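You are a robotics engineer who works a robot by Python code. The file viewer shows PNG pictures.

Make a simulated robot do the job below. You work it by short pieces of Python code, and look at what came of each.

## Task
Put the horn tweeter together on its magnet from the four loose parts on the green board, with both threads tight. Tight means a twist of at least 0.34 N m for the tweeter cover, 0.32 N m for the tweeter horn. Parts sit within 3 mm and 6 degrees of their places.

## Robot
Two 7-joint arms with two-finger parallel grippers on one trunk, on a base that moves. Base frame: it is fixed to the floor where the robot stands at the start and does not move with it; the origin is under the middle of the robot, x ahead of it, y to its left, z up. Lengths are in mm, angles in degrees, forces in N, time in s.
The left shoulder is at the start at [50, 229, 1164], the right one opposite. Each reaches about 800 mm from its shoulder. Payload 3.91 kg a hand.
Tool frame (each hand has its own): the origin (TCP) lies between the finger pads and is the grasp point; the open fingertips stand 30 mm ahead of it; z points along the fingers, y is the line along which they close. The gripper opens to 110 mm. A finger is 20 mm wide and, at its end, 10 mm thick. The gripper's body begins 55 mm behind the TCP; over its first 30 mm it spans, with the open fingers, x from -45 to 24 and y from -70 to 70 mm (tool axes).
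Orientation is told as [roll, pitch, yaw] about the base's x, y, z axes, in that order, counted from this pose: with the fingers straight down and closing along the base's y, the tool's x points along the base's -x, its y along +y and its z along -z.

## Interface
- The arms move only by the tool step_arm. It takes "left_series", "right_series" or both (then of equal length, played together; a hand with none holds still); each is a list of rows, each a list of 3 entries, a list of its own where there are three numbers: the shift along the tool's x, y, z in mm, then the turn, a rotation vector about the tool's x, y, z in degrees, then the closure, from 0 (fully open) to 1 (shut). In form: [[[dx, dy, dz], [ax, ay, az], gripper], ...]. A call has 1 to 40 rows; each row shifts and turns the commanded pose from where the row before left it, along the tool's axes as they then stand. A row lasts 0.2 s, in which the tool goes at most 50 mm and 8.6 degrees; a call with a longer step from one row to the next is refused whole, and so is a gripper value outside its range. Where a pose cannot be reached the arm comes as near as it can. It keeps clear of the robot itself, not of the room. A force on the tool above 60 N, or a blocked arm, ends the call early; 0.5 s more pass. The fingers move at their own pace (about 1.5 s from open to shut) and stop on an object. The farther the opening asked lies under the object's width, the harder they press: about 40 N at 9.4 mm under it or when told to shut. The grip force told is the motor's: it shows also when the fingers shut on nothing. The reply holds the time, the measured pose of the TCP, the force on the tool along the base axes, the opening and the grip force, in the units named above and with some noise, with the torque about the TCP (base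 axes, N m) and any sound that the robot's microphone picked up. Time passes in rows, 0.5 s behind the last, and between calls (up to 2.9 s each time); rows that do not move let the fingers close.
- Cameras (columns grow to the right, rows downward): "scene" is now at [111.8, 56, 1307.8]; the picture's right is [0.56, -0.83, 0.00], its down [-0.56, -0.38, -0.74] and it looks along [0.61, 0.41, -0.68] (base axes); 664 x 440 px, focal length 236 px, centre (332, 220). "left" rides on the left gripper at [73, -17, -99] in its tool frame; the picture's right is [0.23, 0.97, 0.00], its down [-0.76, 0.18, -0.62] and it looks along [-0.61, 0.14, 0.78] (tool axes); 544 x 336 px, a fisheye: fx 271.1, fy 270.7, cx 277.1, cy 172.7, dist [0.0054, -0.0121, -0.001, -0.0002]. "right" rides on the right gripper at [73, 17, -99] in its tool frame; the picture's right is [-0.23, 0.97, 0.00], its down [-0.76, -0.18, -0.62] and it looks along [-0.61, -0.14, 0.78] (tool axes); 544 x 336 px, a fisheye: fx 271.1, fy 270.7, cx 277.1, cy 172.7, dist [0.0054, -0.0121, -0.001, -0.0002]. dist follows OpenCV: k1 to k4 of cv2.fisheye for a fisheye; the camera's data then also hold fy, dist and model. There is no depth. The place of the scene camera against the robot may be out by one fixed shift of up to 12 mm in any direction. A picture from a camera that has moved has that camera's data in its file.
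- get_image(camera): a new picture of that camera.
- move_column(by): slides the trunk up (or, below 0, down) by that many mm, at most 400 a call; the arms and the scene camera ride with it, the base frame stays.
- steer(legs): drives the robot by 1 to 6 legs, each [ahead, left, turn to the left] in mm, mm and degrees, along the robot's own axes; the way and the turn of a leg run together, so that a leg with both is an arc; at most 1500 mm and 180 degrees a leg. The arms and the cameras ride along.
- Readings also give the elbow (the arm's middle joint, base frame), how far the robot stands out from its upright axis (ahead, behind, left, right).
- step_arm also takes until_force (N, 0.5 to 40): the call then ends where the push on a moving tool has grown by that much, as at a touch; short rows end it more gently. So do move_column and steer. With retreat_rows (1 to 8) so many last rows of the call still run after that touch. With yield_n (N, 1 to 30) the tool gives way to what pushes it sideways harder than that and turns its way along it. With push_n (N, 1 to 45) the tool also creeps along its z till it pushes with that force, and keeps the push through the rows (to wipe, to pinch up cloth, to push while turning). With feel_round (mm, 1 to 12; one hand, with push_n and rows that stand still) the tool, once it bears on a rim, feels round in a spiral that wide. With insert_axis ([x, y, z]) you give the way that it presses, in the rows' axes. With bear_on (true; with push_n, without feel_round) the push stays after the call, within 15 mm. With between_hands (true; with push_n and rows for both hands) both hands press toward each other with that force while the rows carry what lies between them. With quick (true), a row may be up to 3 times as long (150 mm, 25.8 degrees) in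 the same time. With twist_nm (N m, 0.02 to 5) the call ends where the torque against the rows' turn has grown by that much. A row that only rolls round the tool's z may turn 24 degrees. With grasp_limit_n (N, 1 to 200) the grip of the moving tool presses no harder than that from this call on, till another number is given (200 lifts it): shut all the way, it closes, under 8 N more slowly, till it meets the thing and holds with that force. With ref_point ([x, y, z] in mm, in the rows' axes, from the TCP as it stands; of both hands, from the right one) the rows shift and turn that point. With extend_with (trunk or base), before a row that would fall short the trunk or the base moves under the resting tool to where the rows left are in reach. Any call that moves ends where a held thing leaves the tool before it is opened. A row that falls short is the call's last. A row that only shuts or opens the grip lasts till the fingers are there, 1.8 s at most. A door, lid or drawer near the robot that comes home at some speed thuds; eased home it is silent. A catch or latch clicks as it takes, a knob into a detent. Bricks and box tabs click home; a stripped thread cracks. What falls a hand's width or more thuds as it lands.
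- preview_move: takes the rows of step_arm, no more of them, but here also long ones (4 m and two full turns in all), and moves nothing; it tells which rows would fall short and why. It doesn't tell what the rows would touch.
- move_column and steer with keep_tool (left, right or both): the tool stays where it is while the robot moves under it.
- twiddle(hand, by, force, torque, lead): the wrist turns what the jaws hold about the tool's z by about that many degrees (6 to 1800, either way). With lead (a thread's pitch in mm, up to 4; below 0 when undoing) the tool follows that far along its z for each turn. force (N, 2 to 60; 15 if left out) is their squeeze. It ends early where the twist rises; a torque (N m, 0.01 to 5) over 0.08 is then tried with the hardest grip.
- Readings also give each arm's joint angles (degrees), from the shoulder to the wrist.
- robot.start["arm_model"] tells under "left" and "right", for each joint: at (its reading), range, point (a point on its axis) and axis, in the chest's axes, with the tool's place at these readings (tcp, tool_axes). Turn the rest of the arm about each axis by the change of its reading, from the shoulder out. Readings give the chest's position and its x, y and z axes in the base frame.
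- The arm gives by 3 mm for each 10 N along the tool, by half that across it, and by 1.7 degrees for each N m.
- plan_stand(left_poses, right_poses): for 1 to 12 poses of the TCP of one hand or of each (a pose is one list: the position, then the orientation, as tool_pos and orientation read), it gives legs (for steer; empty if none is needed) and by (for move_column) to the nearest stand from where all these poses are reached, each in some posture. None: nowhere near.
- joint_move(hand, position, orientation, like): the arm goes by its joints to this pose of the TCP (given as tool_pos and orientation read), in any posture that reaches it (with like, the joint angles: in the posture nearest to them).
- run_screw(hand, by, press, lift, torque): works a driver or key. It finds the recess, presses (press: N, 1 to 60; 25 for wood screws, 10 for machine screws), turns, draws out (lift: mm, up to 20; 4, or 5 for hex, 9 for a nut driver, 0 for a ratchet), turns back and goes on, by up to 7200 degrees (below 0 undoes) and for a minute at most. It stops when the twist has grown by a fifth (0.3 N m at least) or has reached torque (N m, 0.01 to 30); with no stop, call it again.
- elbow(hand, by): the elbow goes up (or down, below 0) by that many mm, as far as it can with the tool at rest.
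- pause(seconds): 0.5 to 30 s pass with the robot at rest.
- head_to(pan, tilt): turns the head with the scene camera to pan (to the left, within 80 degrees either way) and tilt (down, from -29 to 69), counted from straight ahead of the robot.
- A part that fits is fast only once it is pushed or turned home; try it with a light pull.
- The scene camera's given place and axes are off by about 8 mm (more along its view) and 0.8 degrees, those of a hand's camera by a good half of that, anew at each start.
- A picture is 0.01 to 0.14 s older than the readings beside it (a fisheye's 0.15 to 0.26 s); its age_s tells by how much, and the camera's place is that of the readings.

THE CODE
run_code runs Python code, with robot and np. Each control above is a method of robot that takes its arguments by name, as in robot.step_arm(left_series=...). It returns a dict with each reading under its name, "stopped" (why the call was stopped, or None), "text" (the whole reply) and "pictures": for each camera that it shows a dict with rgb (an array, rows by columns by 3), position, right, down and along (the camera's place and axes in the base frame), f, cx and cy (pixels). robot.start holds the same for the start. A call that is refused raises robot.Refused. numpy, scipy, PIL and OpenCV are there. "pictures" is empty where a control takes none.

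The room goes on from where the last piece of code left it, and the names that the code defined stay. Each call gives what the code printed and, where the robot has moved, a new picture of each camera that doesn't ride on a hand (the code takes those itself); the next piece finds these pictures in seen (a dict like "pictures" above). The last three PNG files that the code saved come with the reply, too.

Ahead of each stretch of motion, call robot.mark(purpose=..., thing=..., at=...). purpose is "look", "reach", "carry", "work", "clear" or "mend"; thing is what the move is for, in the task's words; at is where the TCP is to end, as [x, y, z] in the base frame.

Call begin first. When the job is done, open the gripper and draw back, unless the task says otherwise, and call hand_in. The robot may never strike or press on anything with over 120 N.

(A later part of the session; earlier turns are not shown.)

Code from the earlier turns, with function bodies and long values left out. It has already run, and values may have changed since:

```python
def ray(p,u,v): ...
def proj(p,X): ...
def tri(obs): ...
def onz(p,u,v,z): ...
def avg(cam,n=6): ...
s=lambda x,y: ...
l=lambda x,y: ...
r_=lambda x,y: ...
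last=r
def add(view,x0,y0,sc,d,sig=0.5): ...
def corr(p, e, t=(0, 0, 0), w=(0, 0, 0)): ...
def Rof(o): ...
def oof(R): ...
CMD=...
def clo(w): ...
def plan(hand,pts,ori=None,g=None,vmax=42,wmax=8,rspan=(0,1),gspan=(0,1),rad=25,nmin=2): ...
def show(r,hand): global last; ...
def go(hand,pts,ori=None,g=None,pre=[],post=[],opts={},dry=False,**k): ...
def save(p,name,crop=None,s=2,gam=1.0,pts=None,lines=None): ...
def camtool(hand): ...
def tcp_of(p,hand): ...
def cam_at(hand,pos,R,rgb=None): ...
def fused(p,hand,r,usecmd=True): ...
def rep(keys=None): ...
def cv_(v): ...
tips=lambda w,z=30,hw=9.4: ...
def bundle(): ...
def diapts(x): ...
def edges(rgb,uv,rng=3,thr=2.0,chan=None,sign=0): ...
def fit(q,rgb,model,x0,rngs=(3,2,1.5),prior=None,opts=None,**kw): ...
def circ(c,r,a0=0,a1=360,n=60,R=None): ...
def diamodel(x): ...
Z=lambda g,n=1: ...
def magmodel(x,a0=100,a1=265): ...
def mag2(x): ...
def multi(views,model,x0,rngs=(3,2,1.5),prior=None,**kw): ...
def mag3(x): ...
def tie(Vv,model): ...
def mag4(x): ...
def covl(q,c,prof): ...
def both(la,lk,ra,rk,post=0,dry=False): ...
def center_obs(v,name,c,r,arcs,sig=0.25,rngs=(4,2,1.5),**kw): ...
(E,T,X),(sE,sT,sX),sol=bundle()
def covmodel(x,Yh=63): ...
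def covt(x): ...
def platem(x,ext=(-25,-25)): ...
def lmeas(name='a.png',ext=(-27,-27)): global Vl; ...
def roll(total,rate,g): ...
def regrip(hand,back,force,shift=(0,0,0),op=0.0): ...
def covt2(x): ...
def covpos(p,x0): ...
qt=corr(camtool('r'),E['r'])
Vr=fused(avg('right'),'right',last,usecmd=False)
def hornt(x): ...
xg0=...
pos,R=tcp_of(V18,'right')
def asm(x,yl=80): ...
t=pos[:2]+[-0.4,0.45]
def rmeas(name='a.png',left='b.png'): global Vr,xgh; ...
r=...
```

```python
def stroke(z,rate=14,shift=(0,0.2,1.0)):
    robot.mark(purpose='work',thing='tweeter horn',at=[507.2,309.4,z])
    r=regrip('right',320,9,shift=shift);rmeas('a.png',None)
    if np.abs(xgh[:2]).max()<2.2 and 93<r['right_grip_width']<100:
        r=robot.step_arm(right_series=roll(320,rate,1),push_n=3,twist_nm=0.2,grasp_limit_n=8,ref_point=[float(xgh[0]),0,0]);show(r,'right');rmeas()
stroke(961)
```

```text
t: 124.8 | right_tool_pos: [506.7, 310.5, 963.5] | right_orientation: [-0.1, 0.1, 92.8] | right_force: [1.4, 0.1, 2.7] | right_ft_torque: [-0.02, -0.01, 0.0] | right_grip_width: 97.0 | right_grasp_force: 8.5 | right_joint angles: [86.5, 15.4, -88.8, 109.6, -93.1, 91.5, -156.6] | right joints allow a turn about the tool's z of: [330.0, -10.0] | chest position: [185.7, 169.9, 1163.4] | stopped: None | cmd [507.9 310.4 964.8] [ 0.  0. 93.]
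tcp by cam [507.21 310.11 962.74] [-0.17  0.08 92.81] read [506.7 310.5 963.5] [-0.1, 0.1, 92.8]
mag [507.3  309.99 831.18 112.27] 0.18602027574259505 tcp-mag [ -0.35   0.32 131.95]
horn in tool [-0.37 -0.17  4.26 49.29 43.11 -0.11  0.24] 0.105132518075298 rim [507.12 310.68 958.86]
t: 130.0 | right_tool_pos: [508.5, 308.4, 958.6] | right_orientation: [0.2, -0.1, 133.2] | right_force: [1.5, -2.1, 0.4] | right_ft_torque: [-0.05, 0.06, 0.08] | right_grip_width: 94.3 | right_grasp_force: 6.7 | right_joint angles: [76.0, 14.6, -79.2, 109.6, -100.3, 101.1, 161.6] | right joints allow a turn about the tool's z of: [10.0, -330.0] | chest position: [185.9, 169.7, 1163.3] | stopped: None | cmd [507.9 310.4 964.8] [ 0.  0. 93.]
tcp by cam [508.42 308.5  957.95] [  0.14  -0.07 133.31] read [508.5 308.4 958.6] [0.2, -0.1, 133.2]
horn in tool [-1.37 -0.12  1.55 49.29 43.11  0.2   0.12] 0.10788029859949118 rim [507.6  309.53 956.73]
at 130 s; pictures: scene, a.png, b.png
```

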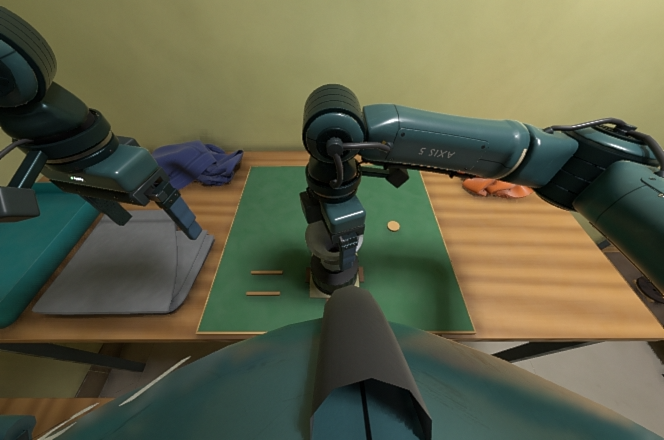

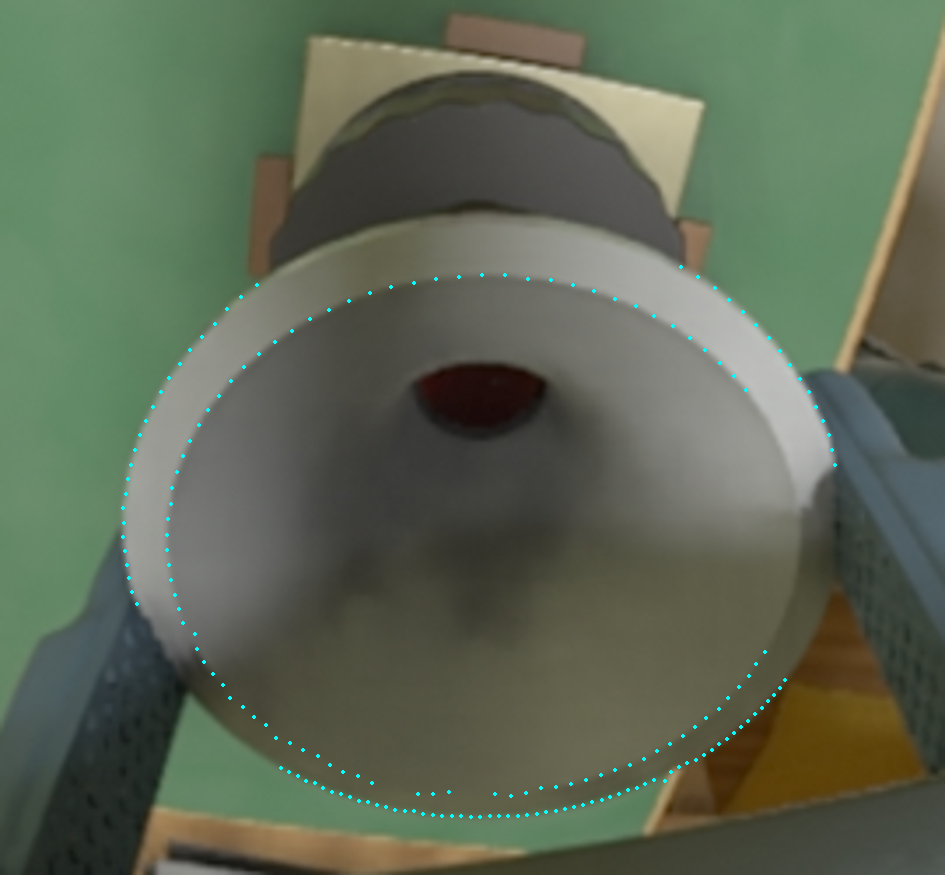

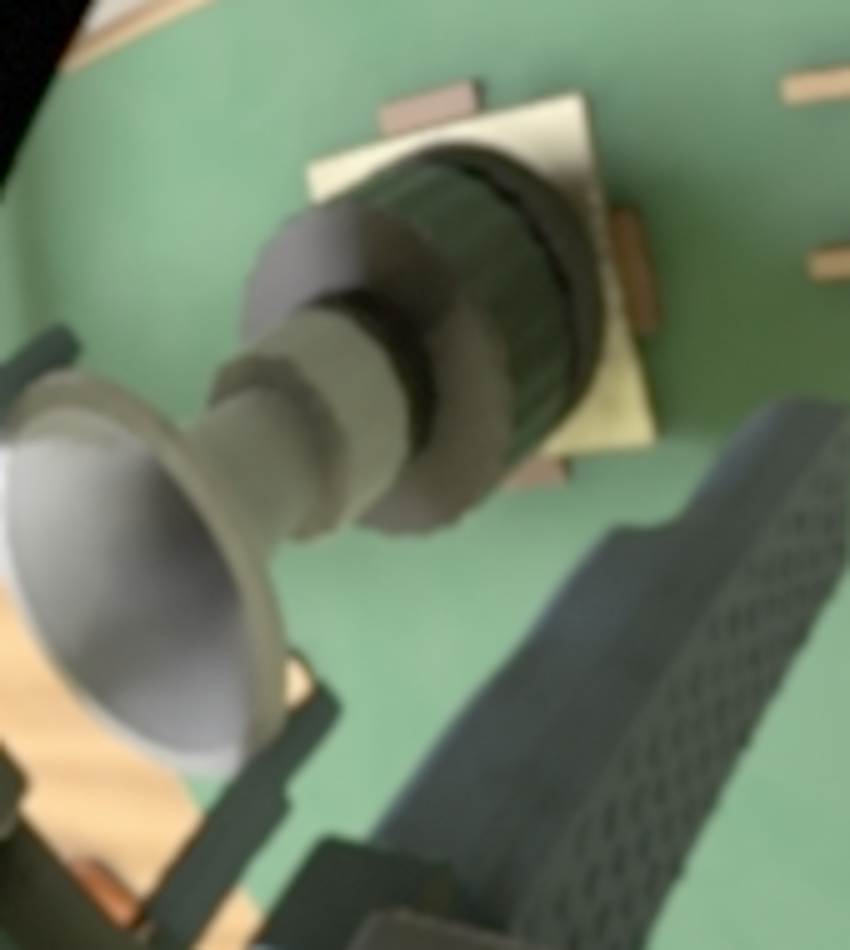

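```python
stroke(967,rate=12,shift=(-0.6,0.7,10.5))
```

```text
t: 135.8 | right_tool_pos: [507.8, 310.6, 967.3] | right_orientation: [0.0, 0.0, 93.2] | right_force: [1.6, 0.3, 0.6] | right_ft_torque: [-0.02, 0.0, -0.01] | right_grip_width: 97.5 | right_grasp_force: 7.2 | right_joint angles: [86.9, 15.3, -88.2, 109.6, -92.5, 91.9, -156.9] | right joints allow a turn about the tool's z of: [330.0, -10.0] | chest position: [184.3, 170.1, 1164.7] | stopped: None | cmd [507.9 310.4 964.8] [ 0.  0. 93.]
tcp by cam [507.56 309.62 968.75] [-0.01 -0.03 93.32] read [507.8 310.6 967.3] [0.0, 0.0, 93.2]
mag [508.05 309.29 829.74 112.25] 0.20805014779852887 tcp-mag [ -0.37   0.82 138.28]
horn in tool [ 0.32 -0.12  9.25 49.29 43.11 -1.66 -3.99] 0.30683177836450437 rim [507.82 309.8  958.77]
t: 141.8 | right_tool_pos: [507.4, 310.1, 965.9] | right_orientation: [0.3, 0.1, 133.1] | right_force: [1.5, -1.8, 2.7] | right_ft_torque: [-0.03, -0.03, 0.07] | right_grip_width: 97.5 | right_grasp_force: 7.3 | right_joint angles: [78.1, 14.4, -80.2, 109.5, -98.6, 100.4, 162.4] | right joints allow a turn about the tool's z of: [10.0, -330.0] | chest position: [184.1, 169.8, 1164.7] | stopped: None | cmd [507.9 310.4 964.8] [ 0.  0. 93.]
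tcp by cam [506.43 309.62 965.67] [  0.15   0.06 133.  ] read [507.4 310.1 965.9] [0.3, 0.1, 133.1]
horn in tool [-0.37 -0.08  8.19 49.29 43.11 -1.04 -3.88] 0.2788634668656278 rim [506.7  310.15 957.6 ]
at 142 s; pictures: scene, a.png, b.png
```

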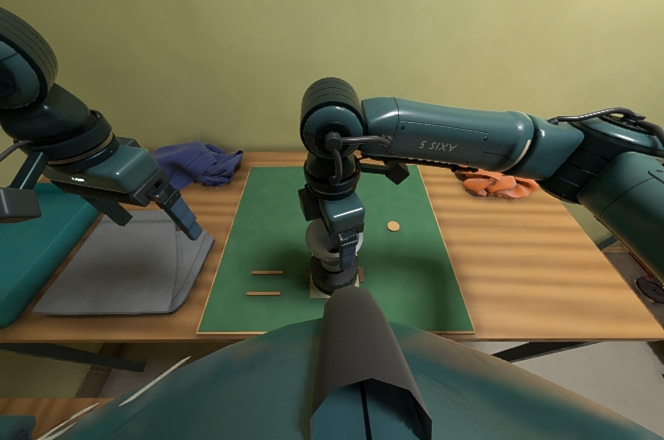

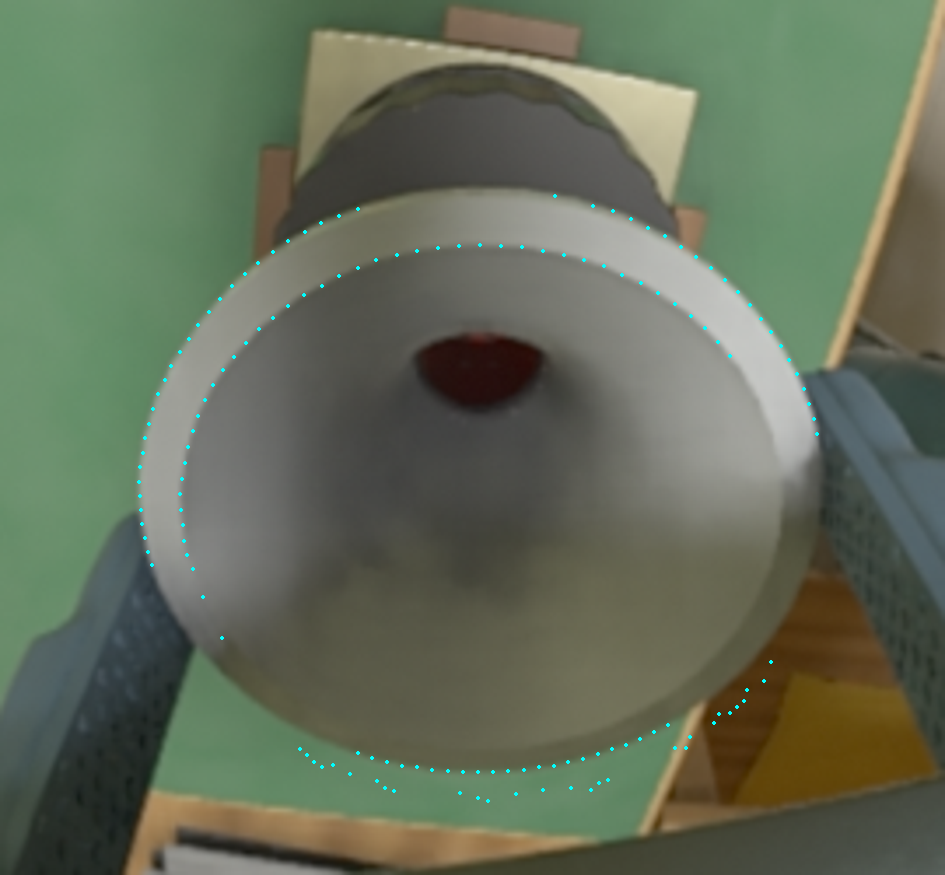

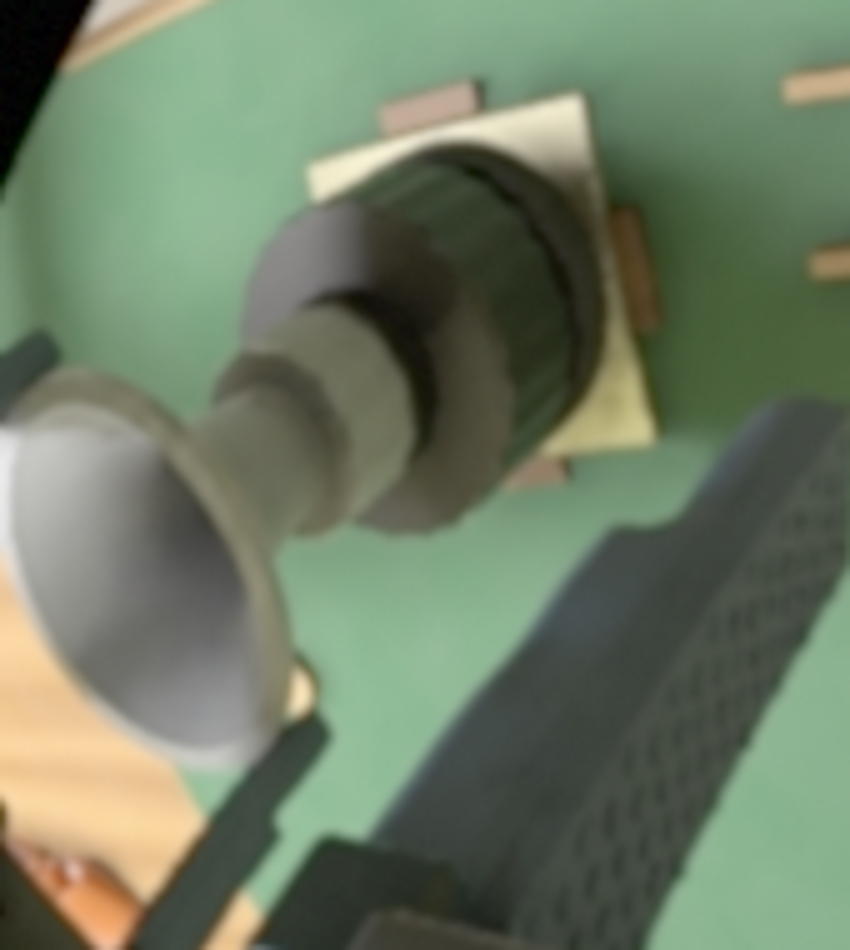

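```python
xg0[2]=11
x,e2,m=fit(qt,Vr['rgb'],hornt,xg0,rngs=(5,3,2,1.5),prior=lambda x:[(x[3]-49.29)*100,(x[4]-43.11)*100],thr=1);print(x,m)
stroke(965,rate=10,shift=(0.1,-0.3,1.0))
```

```text
[-0.44 -0.15 10.75 49.29 43.11  0.04  0.32] 0.12221361784726936
t: 147.2 | right_tool_pos: [506.0, 311.2, 965.8] | right_orientation: [0.0, 0.0, 93.1] | right_force: [2.1, 0.0, 0.4] | right_ft_torque: [0.03, 0.01, -0.06] | right_grip_width: 97.2 | right_grasp_force: 8.6 | right_joint angles: [86.6, 15.3, -88.4, 109.6, -92.8, 91.8, -156.9] | right joints allow a turn about the tool's z of: [330.0, -10.0] | chest position: [184.2, 170.1, 1164.7] | stopped: None | cmd [507.9 310.4 964.8] [ 0.  0. 93.]
tcp by cam [506.94 311.03 965.91] [ 0.01 -0.01 93.07] read [506.  311.2 965.8] [0.0, 0.0, 93.1]
mag [506.93 310.45 830.16 112.27] 0.19383714928256335 tcp-mag [ -0.46   0.66 135.7 ]
horn in tool [-0.02 -0.16 11.27 49.29 43.2   0.05  0.38] 0.10892928296961463 rim [506.63 311.14 954.59]
t: 151.4 | right_tool_pos: [507.4, 310.0, 963.7] | right_orientation: [-0.1, 0.3, -70.1] | right_force: [0.3, 0.3, -0.4] | right_ft_torque: [0.0, 0.0, -0.13] | right_grip_width: 94.4 | right_grasp_force: 6.1 | right_joint angles: [82.8, 15.2, -85.0, 109.6, -95.5, 95.0, 5.9] | right joints allow a turn about the tool's z of: [170.0, -170.0] | chest position: [184.2, 170.1, 1164.6] | stopped in row 18 (right hand): the torque grew by the amount asked; the commanded pose is now the measured one | stopped: stopped in row 18 (right hand): the torque grew by the amount asked; the commanded pose is now the measured one | cmd [507.9 310.4 964.8] [ 0.  0. 93.]
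tcp by cam [506.01 310.98 963.18] [ -0.09   0.27 -69.99] read [507.4 310.  963.7] [-0.1, 0.3, -70.1]
horn in tool [-2.53 -0.28  9.79 49.29 43.11 -0.25 -0.22] 0.10395702995862852 rim [507.28 308.06 953.64]
at 151 s; pictures: scene, a.png, b.png
```

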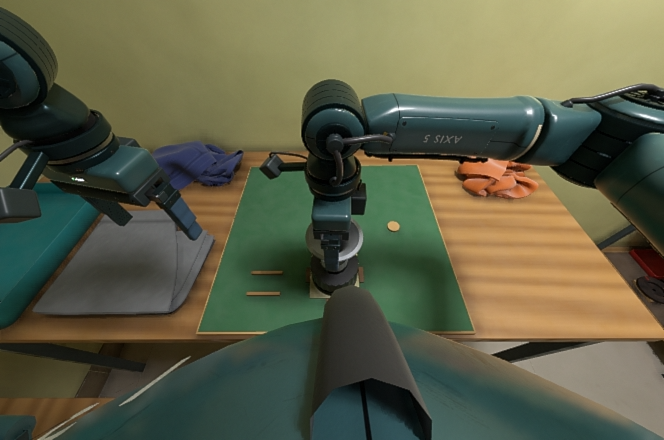

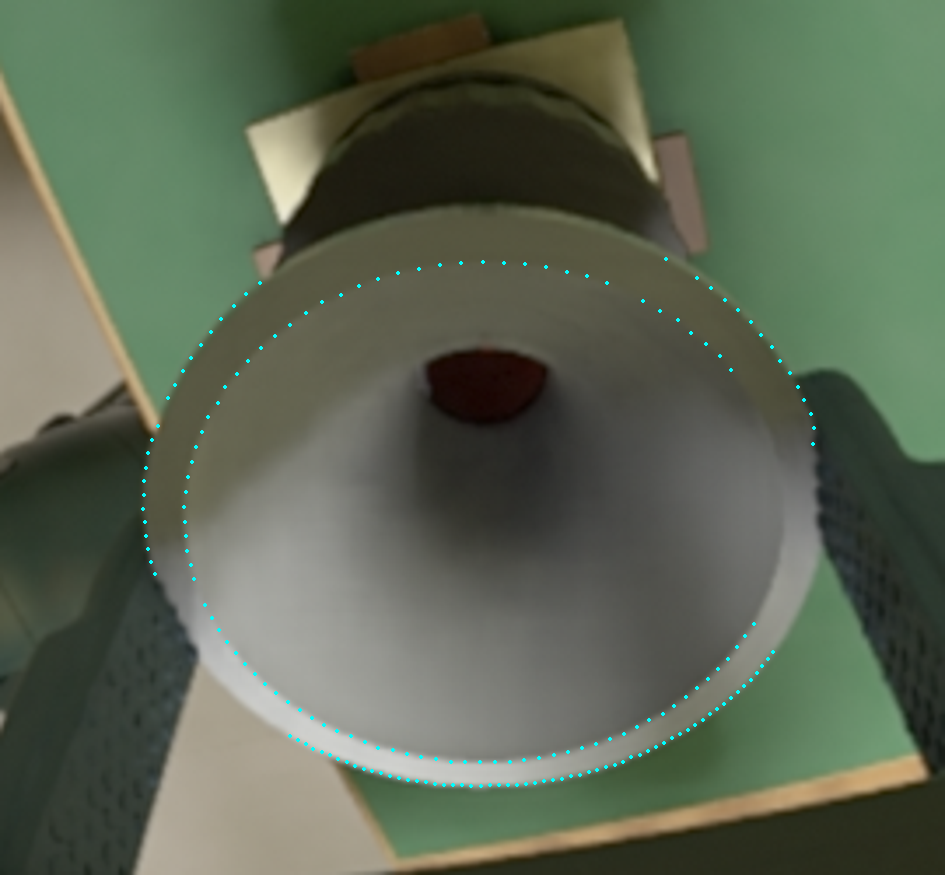

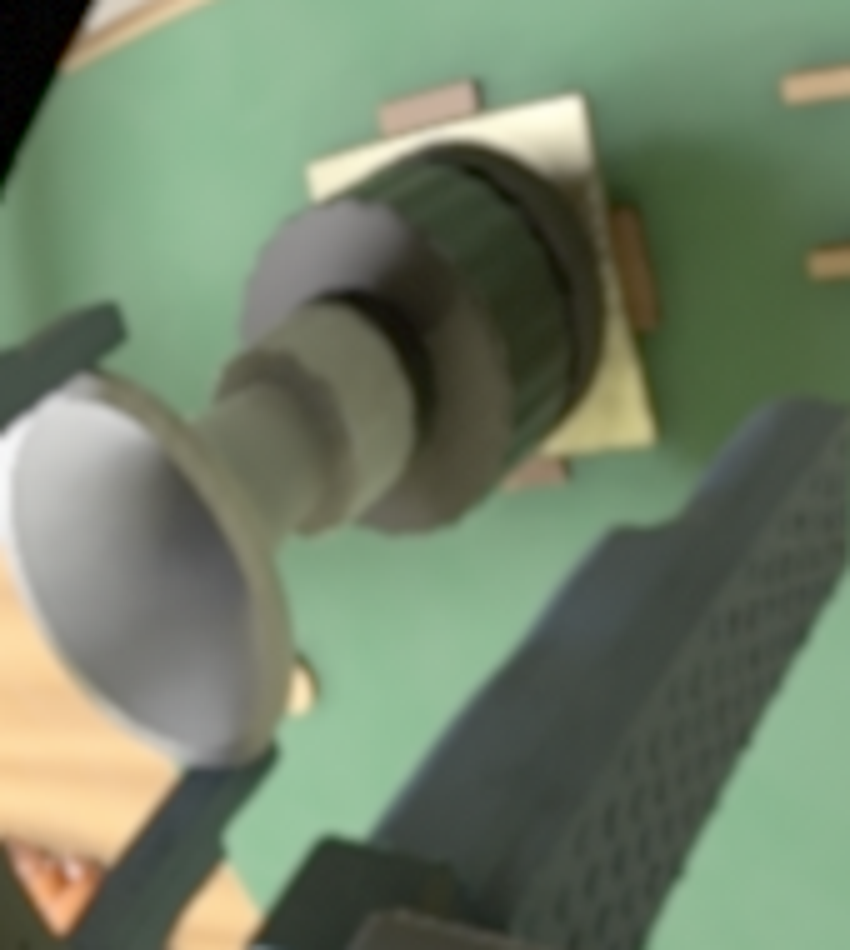

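```python
robot.mark(purpose='work',thing='tweeter horn',at=[506.8,310.4,963.5])
LA=avg('left',10)
r=robot.step_arm(right_series=Z(1,1)+[[[0,0,0],[0,0,0.5],1.0]]*11+Z(1,2),twist_nm=0.55,grasp_limit_n=22,ref_point=[-2.5,0,0]);show(r,'right');rmeas()
```

```text
t: 155.0 | right_tool_pos: [507.5, 309.7, 963.6] | right_orientation: [-0.1, 0.3, -74.3] | right_force: [-0.4, -1.2, 0.3] | right_mean force: [0.48, -0.16, 0.02] | right_ft_torque: [0.0, 0.0, 0.45] | right_grip_width: 93.9 | right_grasp_force: 19.5 | right_joint angles: [82.6, 15.3, -84.9, 109.6, -95.6, 95.1, 10.2] | right joints allow a turn about the tool's z of: [160.0, -180.0] | chest position: [184.2, 170.1, 1164.7] | stopped: None | cmd [507.9 310.4 964.8] [ 0.  0. 93.]
tcp by cam [507.34 310.15 962.85] [ -0.05   0.21 -74.28] read [507.5 309.7 963.6] [-0.1, 0.3, -74.3]
horn in tool [-2.5  -0.31  9.81 49.29 43.11 -0.24 -0.25] 0.11550318068808017 rim [507.77 307.47 953.4 ]
at 155 s; pictures: scene, a.png, b.png
```

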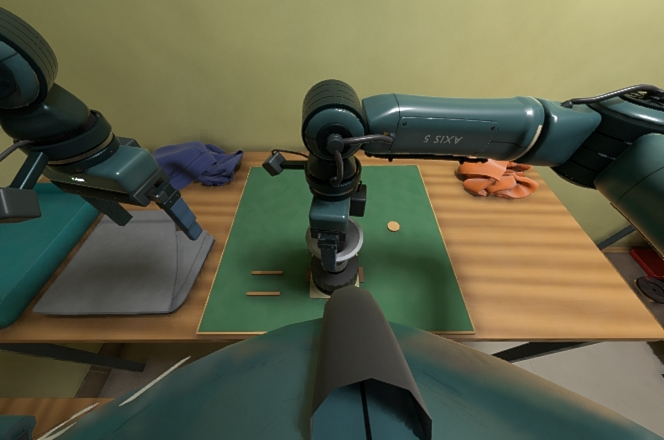

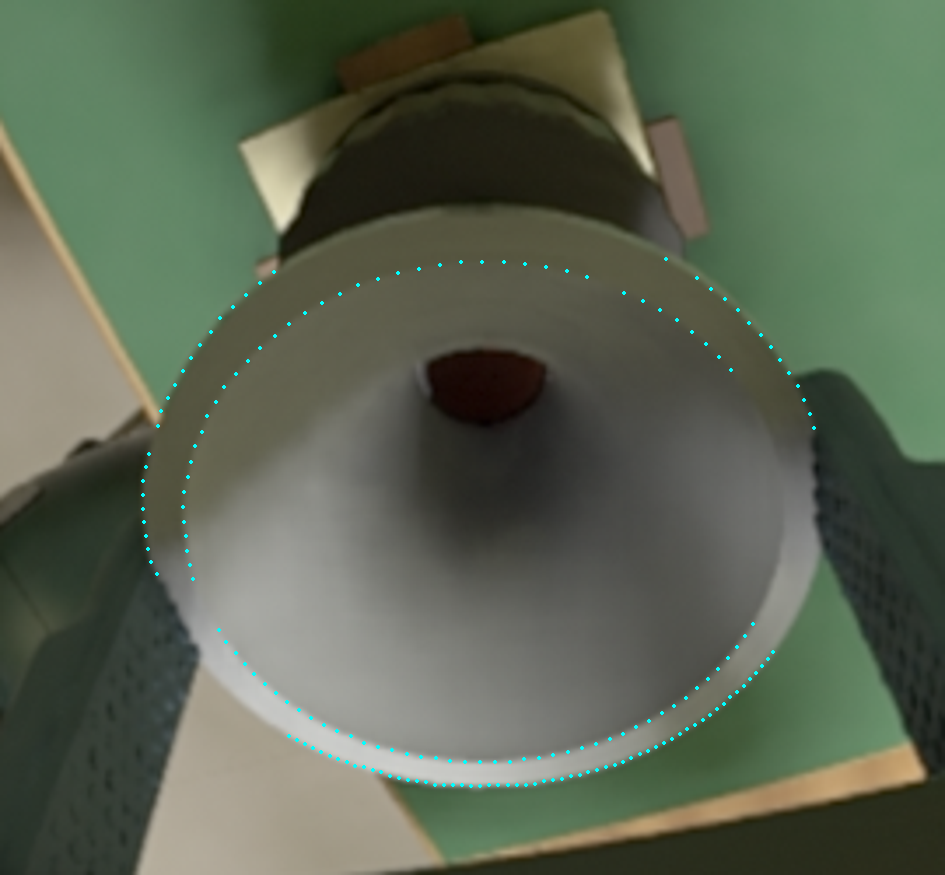

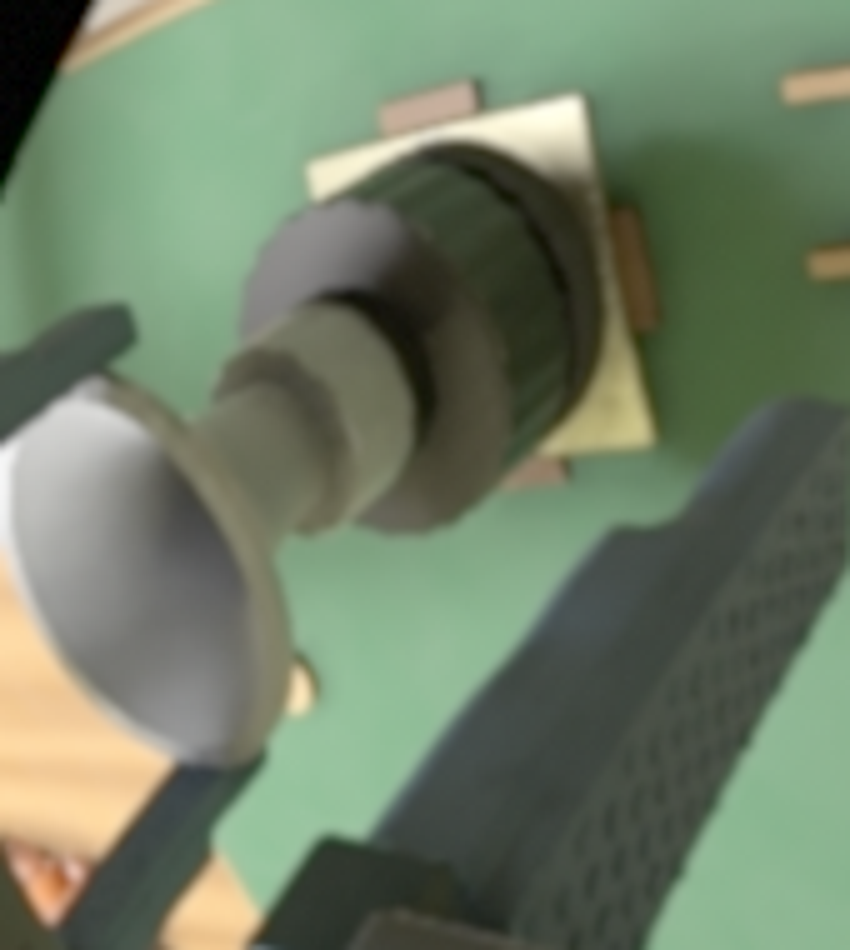

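```python
robot.mark(purpose='work',thing='tweeter horn',at=[507.4,310,963.3])
r=robot.step_arm(right_series=[[[0,0,0],[0,0,0.6],1.0]]*2,twist_nm=0.15,ref_point=[-2.5,0,0]);show(r,'right')
```

```text
t: 155.6 | right_tool_pos: [507.7, 309.9, 963.6] | right_orientation: [-0.2, 0.2, -75.3] | right_force: [-2.5, -2.1, -0.2] | right_ft_torque: [-0.01, 0.0, 0.49] | right_grip_width: 93.9 | right_grasp_force: 19.3 | right_joint angles: [82.6, 15.2, -84.9, 109.5, -95.6, 95.1, 11.0] | right joints allow a turn about the tool's z of: [160.0, -180.0] | chest position: [184.0, 170.0, 1164.7] | stopped: None | cmd [507.9 310.4 964.8] [ 0.  0. 93.]
at 156 s; pictures: scene
```

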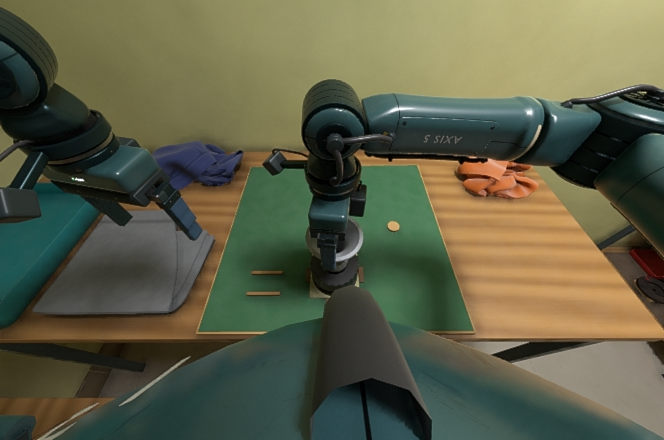

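```python
CMD['right']=[np.array([507.6,310,963.3]),Rof([-0.1,0.2,-76.2]),0.0]
robot.mark(purpose='clear',thing='tweeter horn',at=[570,110,1040])
r=go('right',[[507.6,310,1030],[570,110,1040]],[0,0,-60],0,pre=Z(0),rad=30,vmax=45,rspan=(0.3,1))
PF={c:avg(c) for c in('scene','left')}
save(PF['scene'],'a.png',(230,160,440,320),5,0.8)
q=corr(fused(PF['left'],'left',last),E['l'])
xf,e,m=fit(q,q['rgb'],lambda x:[circ(x[:3],49.29),circ(x[:3],43.11)],[507.5,309,953.5],rngs=(4,2,1.5),prior=lambda x:(x[2]-953.6)*10);print(xf,m)
save(PF['left'],'b.png',(0,20,170,210),5,0.6)
```

```text
t: 158.3 | right_tool_pos: [570.2, 110.3, 1040.2] | right_orientation: [-0.1, 0.1, -60.0] | right_force: [-0.5, -0.2, 0.5] | right_ft_torque: [-0.02, 0.0, -0.01] | right_grip_width: 110.2 | right_grasp_force: 0.1 | right_joint angles: [89.2, 56.8, -74.8, 130.0, -80.8, 101.2, -23.7] | right joints allow a turn about the tool's z of: [190.0, -150.0] | chest position: [184.2, 170.1, 1164.5] | stopped: None | cmd [ 570.  110. 1040.] [  0.   0. -60.]
tcp by cam [ 388.8   540.   1030.63] [ 0.05 -0.09 10.14] read [ 390.   539.9 1030.4] [0.1, 0.0, 10.2]
[509.48 307.87 953.6 ] 0.2434768532313426
at 158 s; pictures: scene, a.png, b.png
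```

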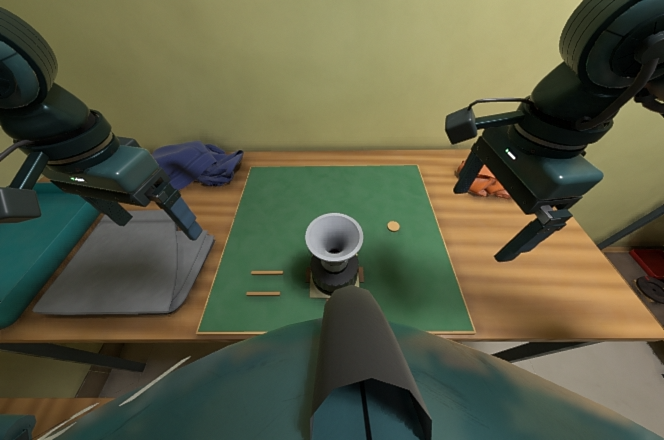

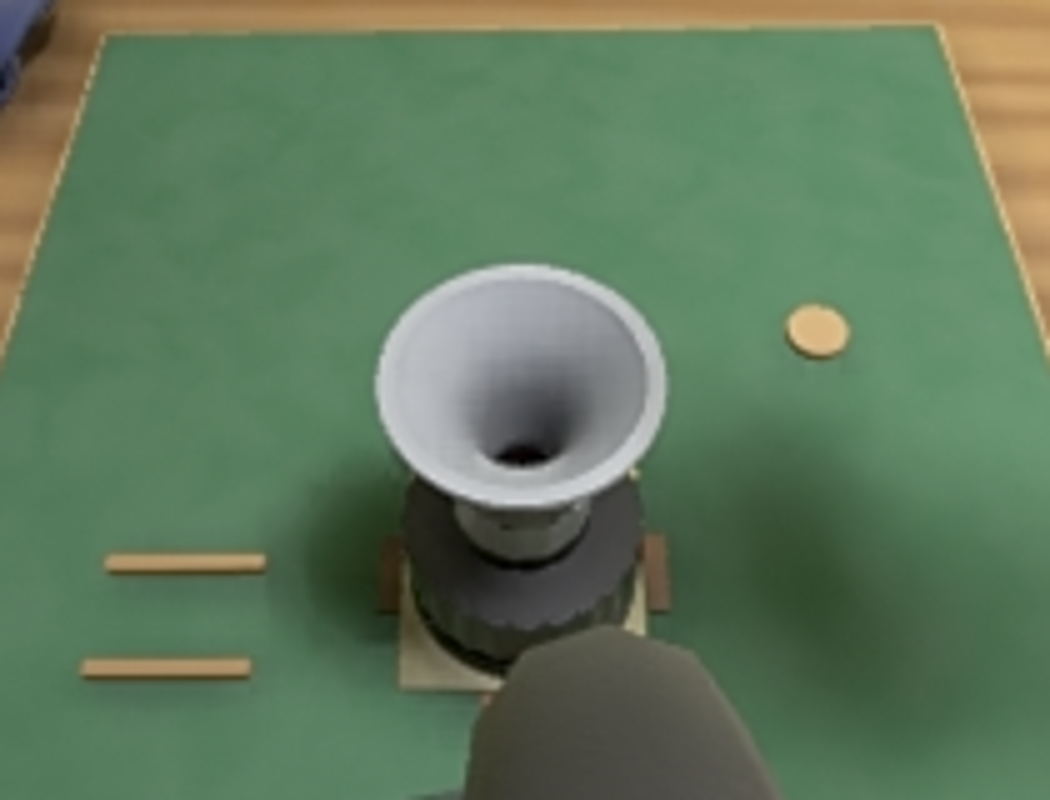

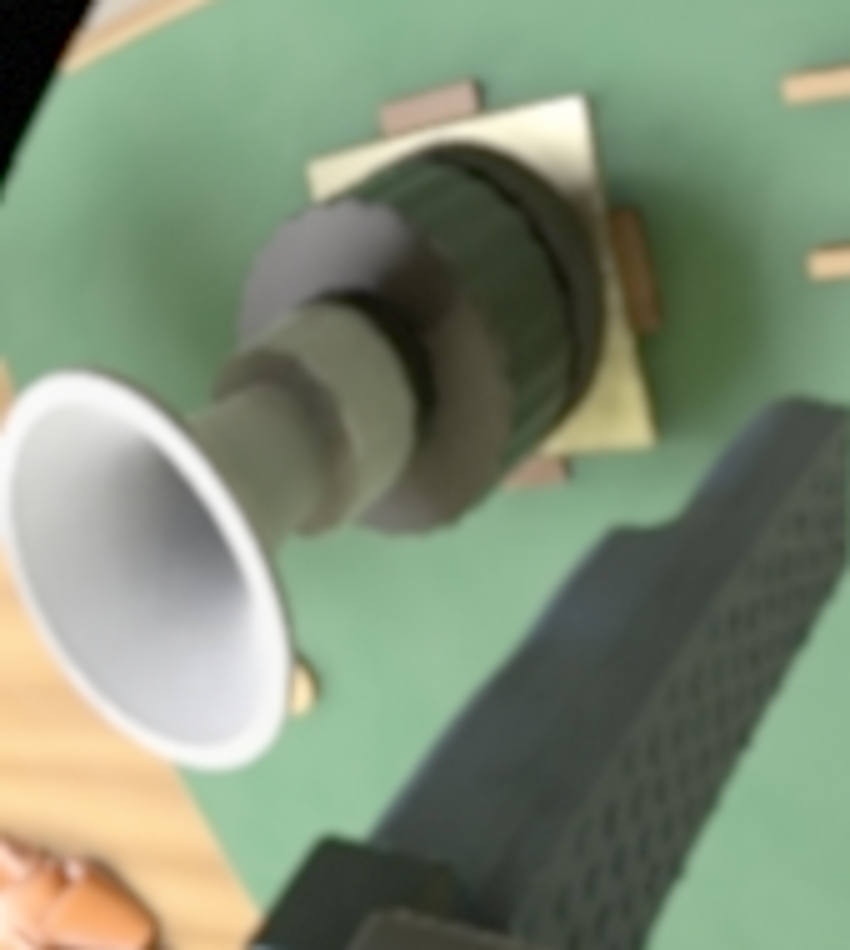

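Request:
hand_in()

```text
Handed in.
```

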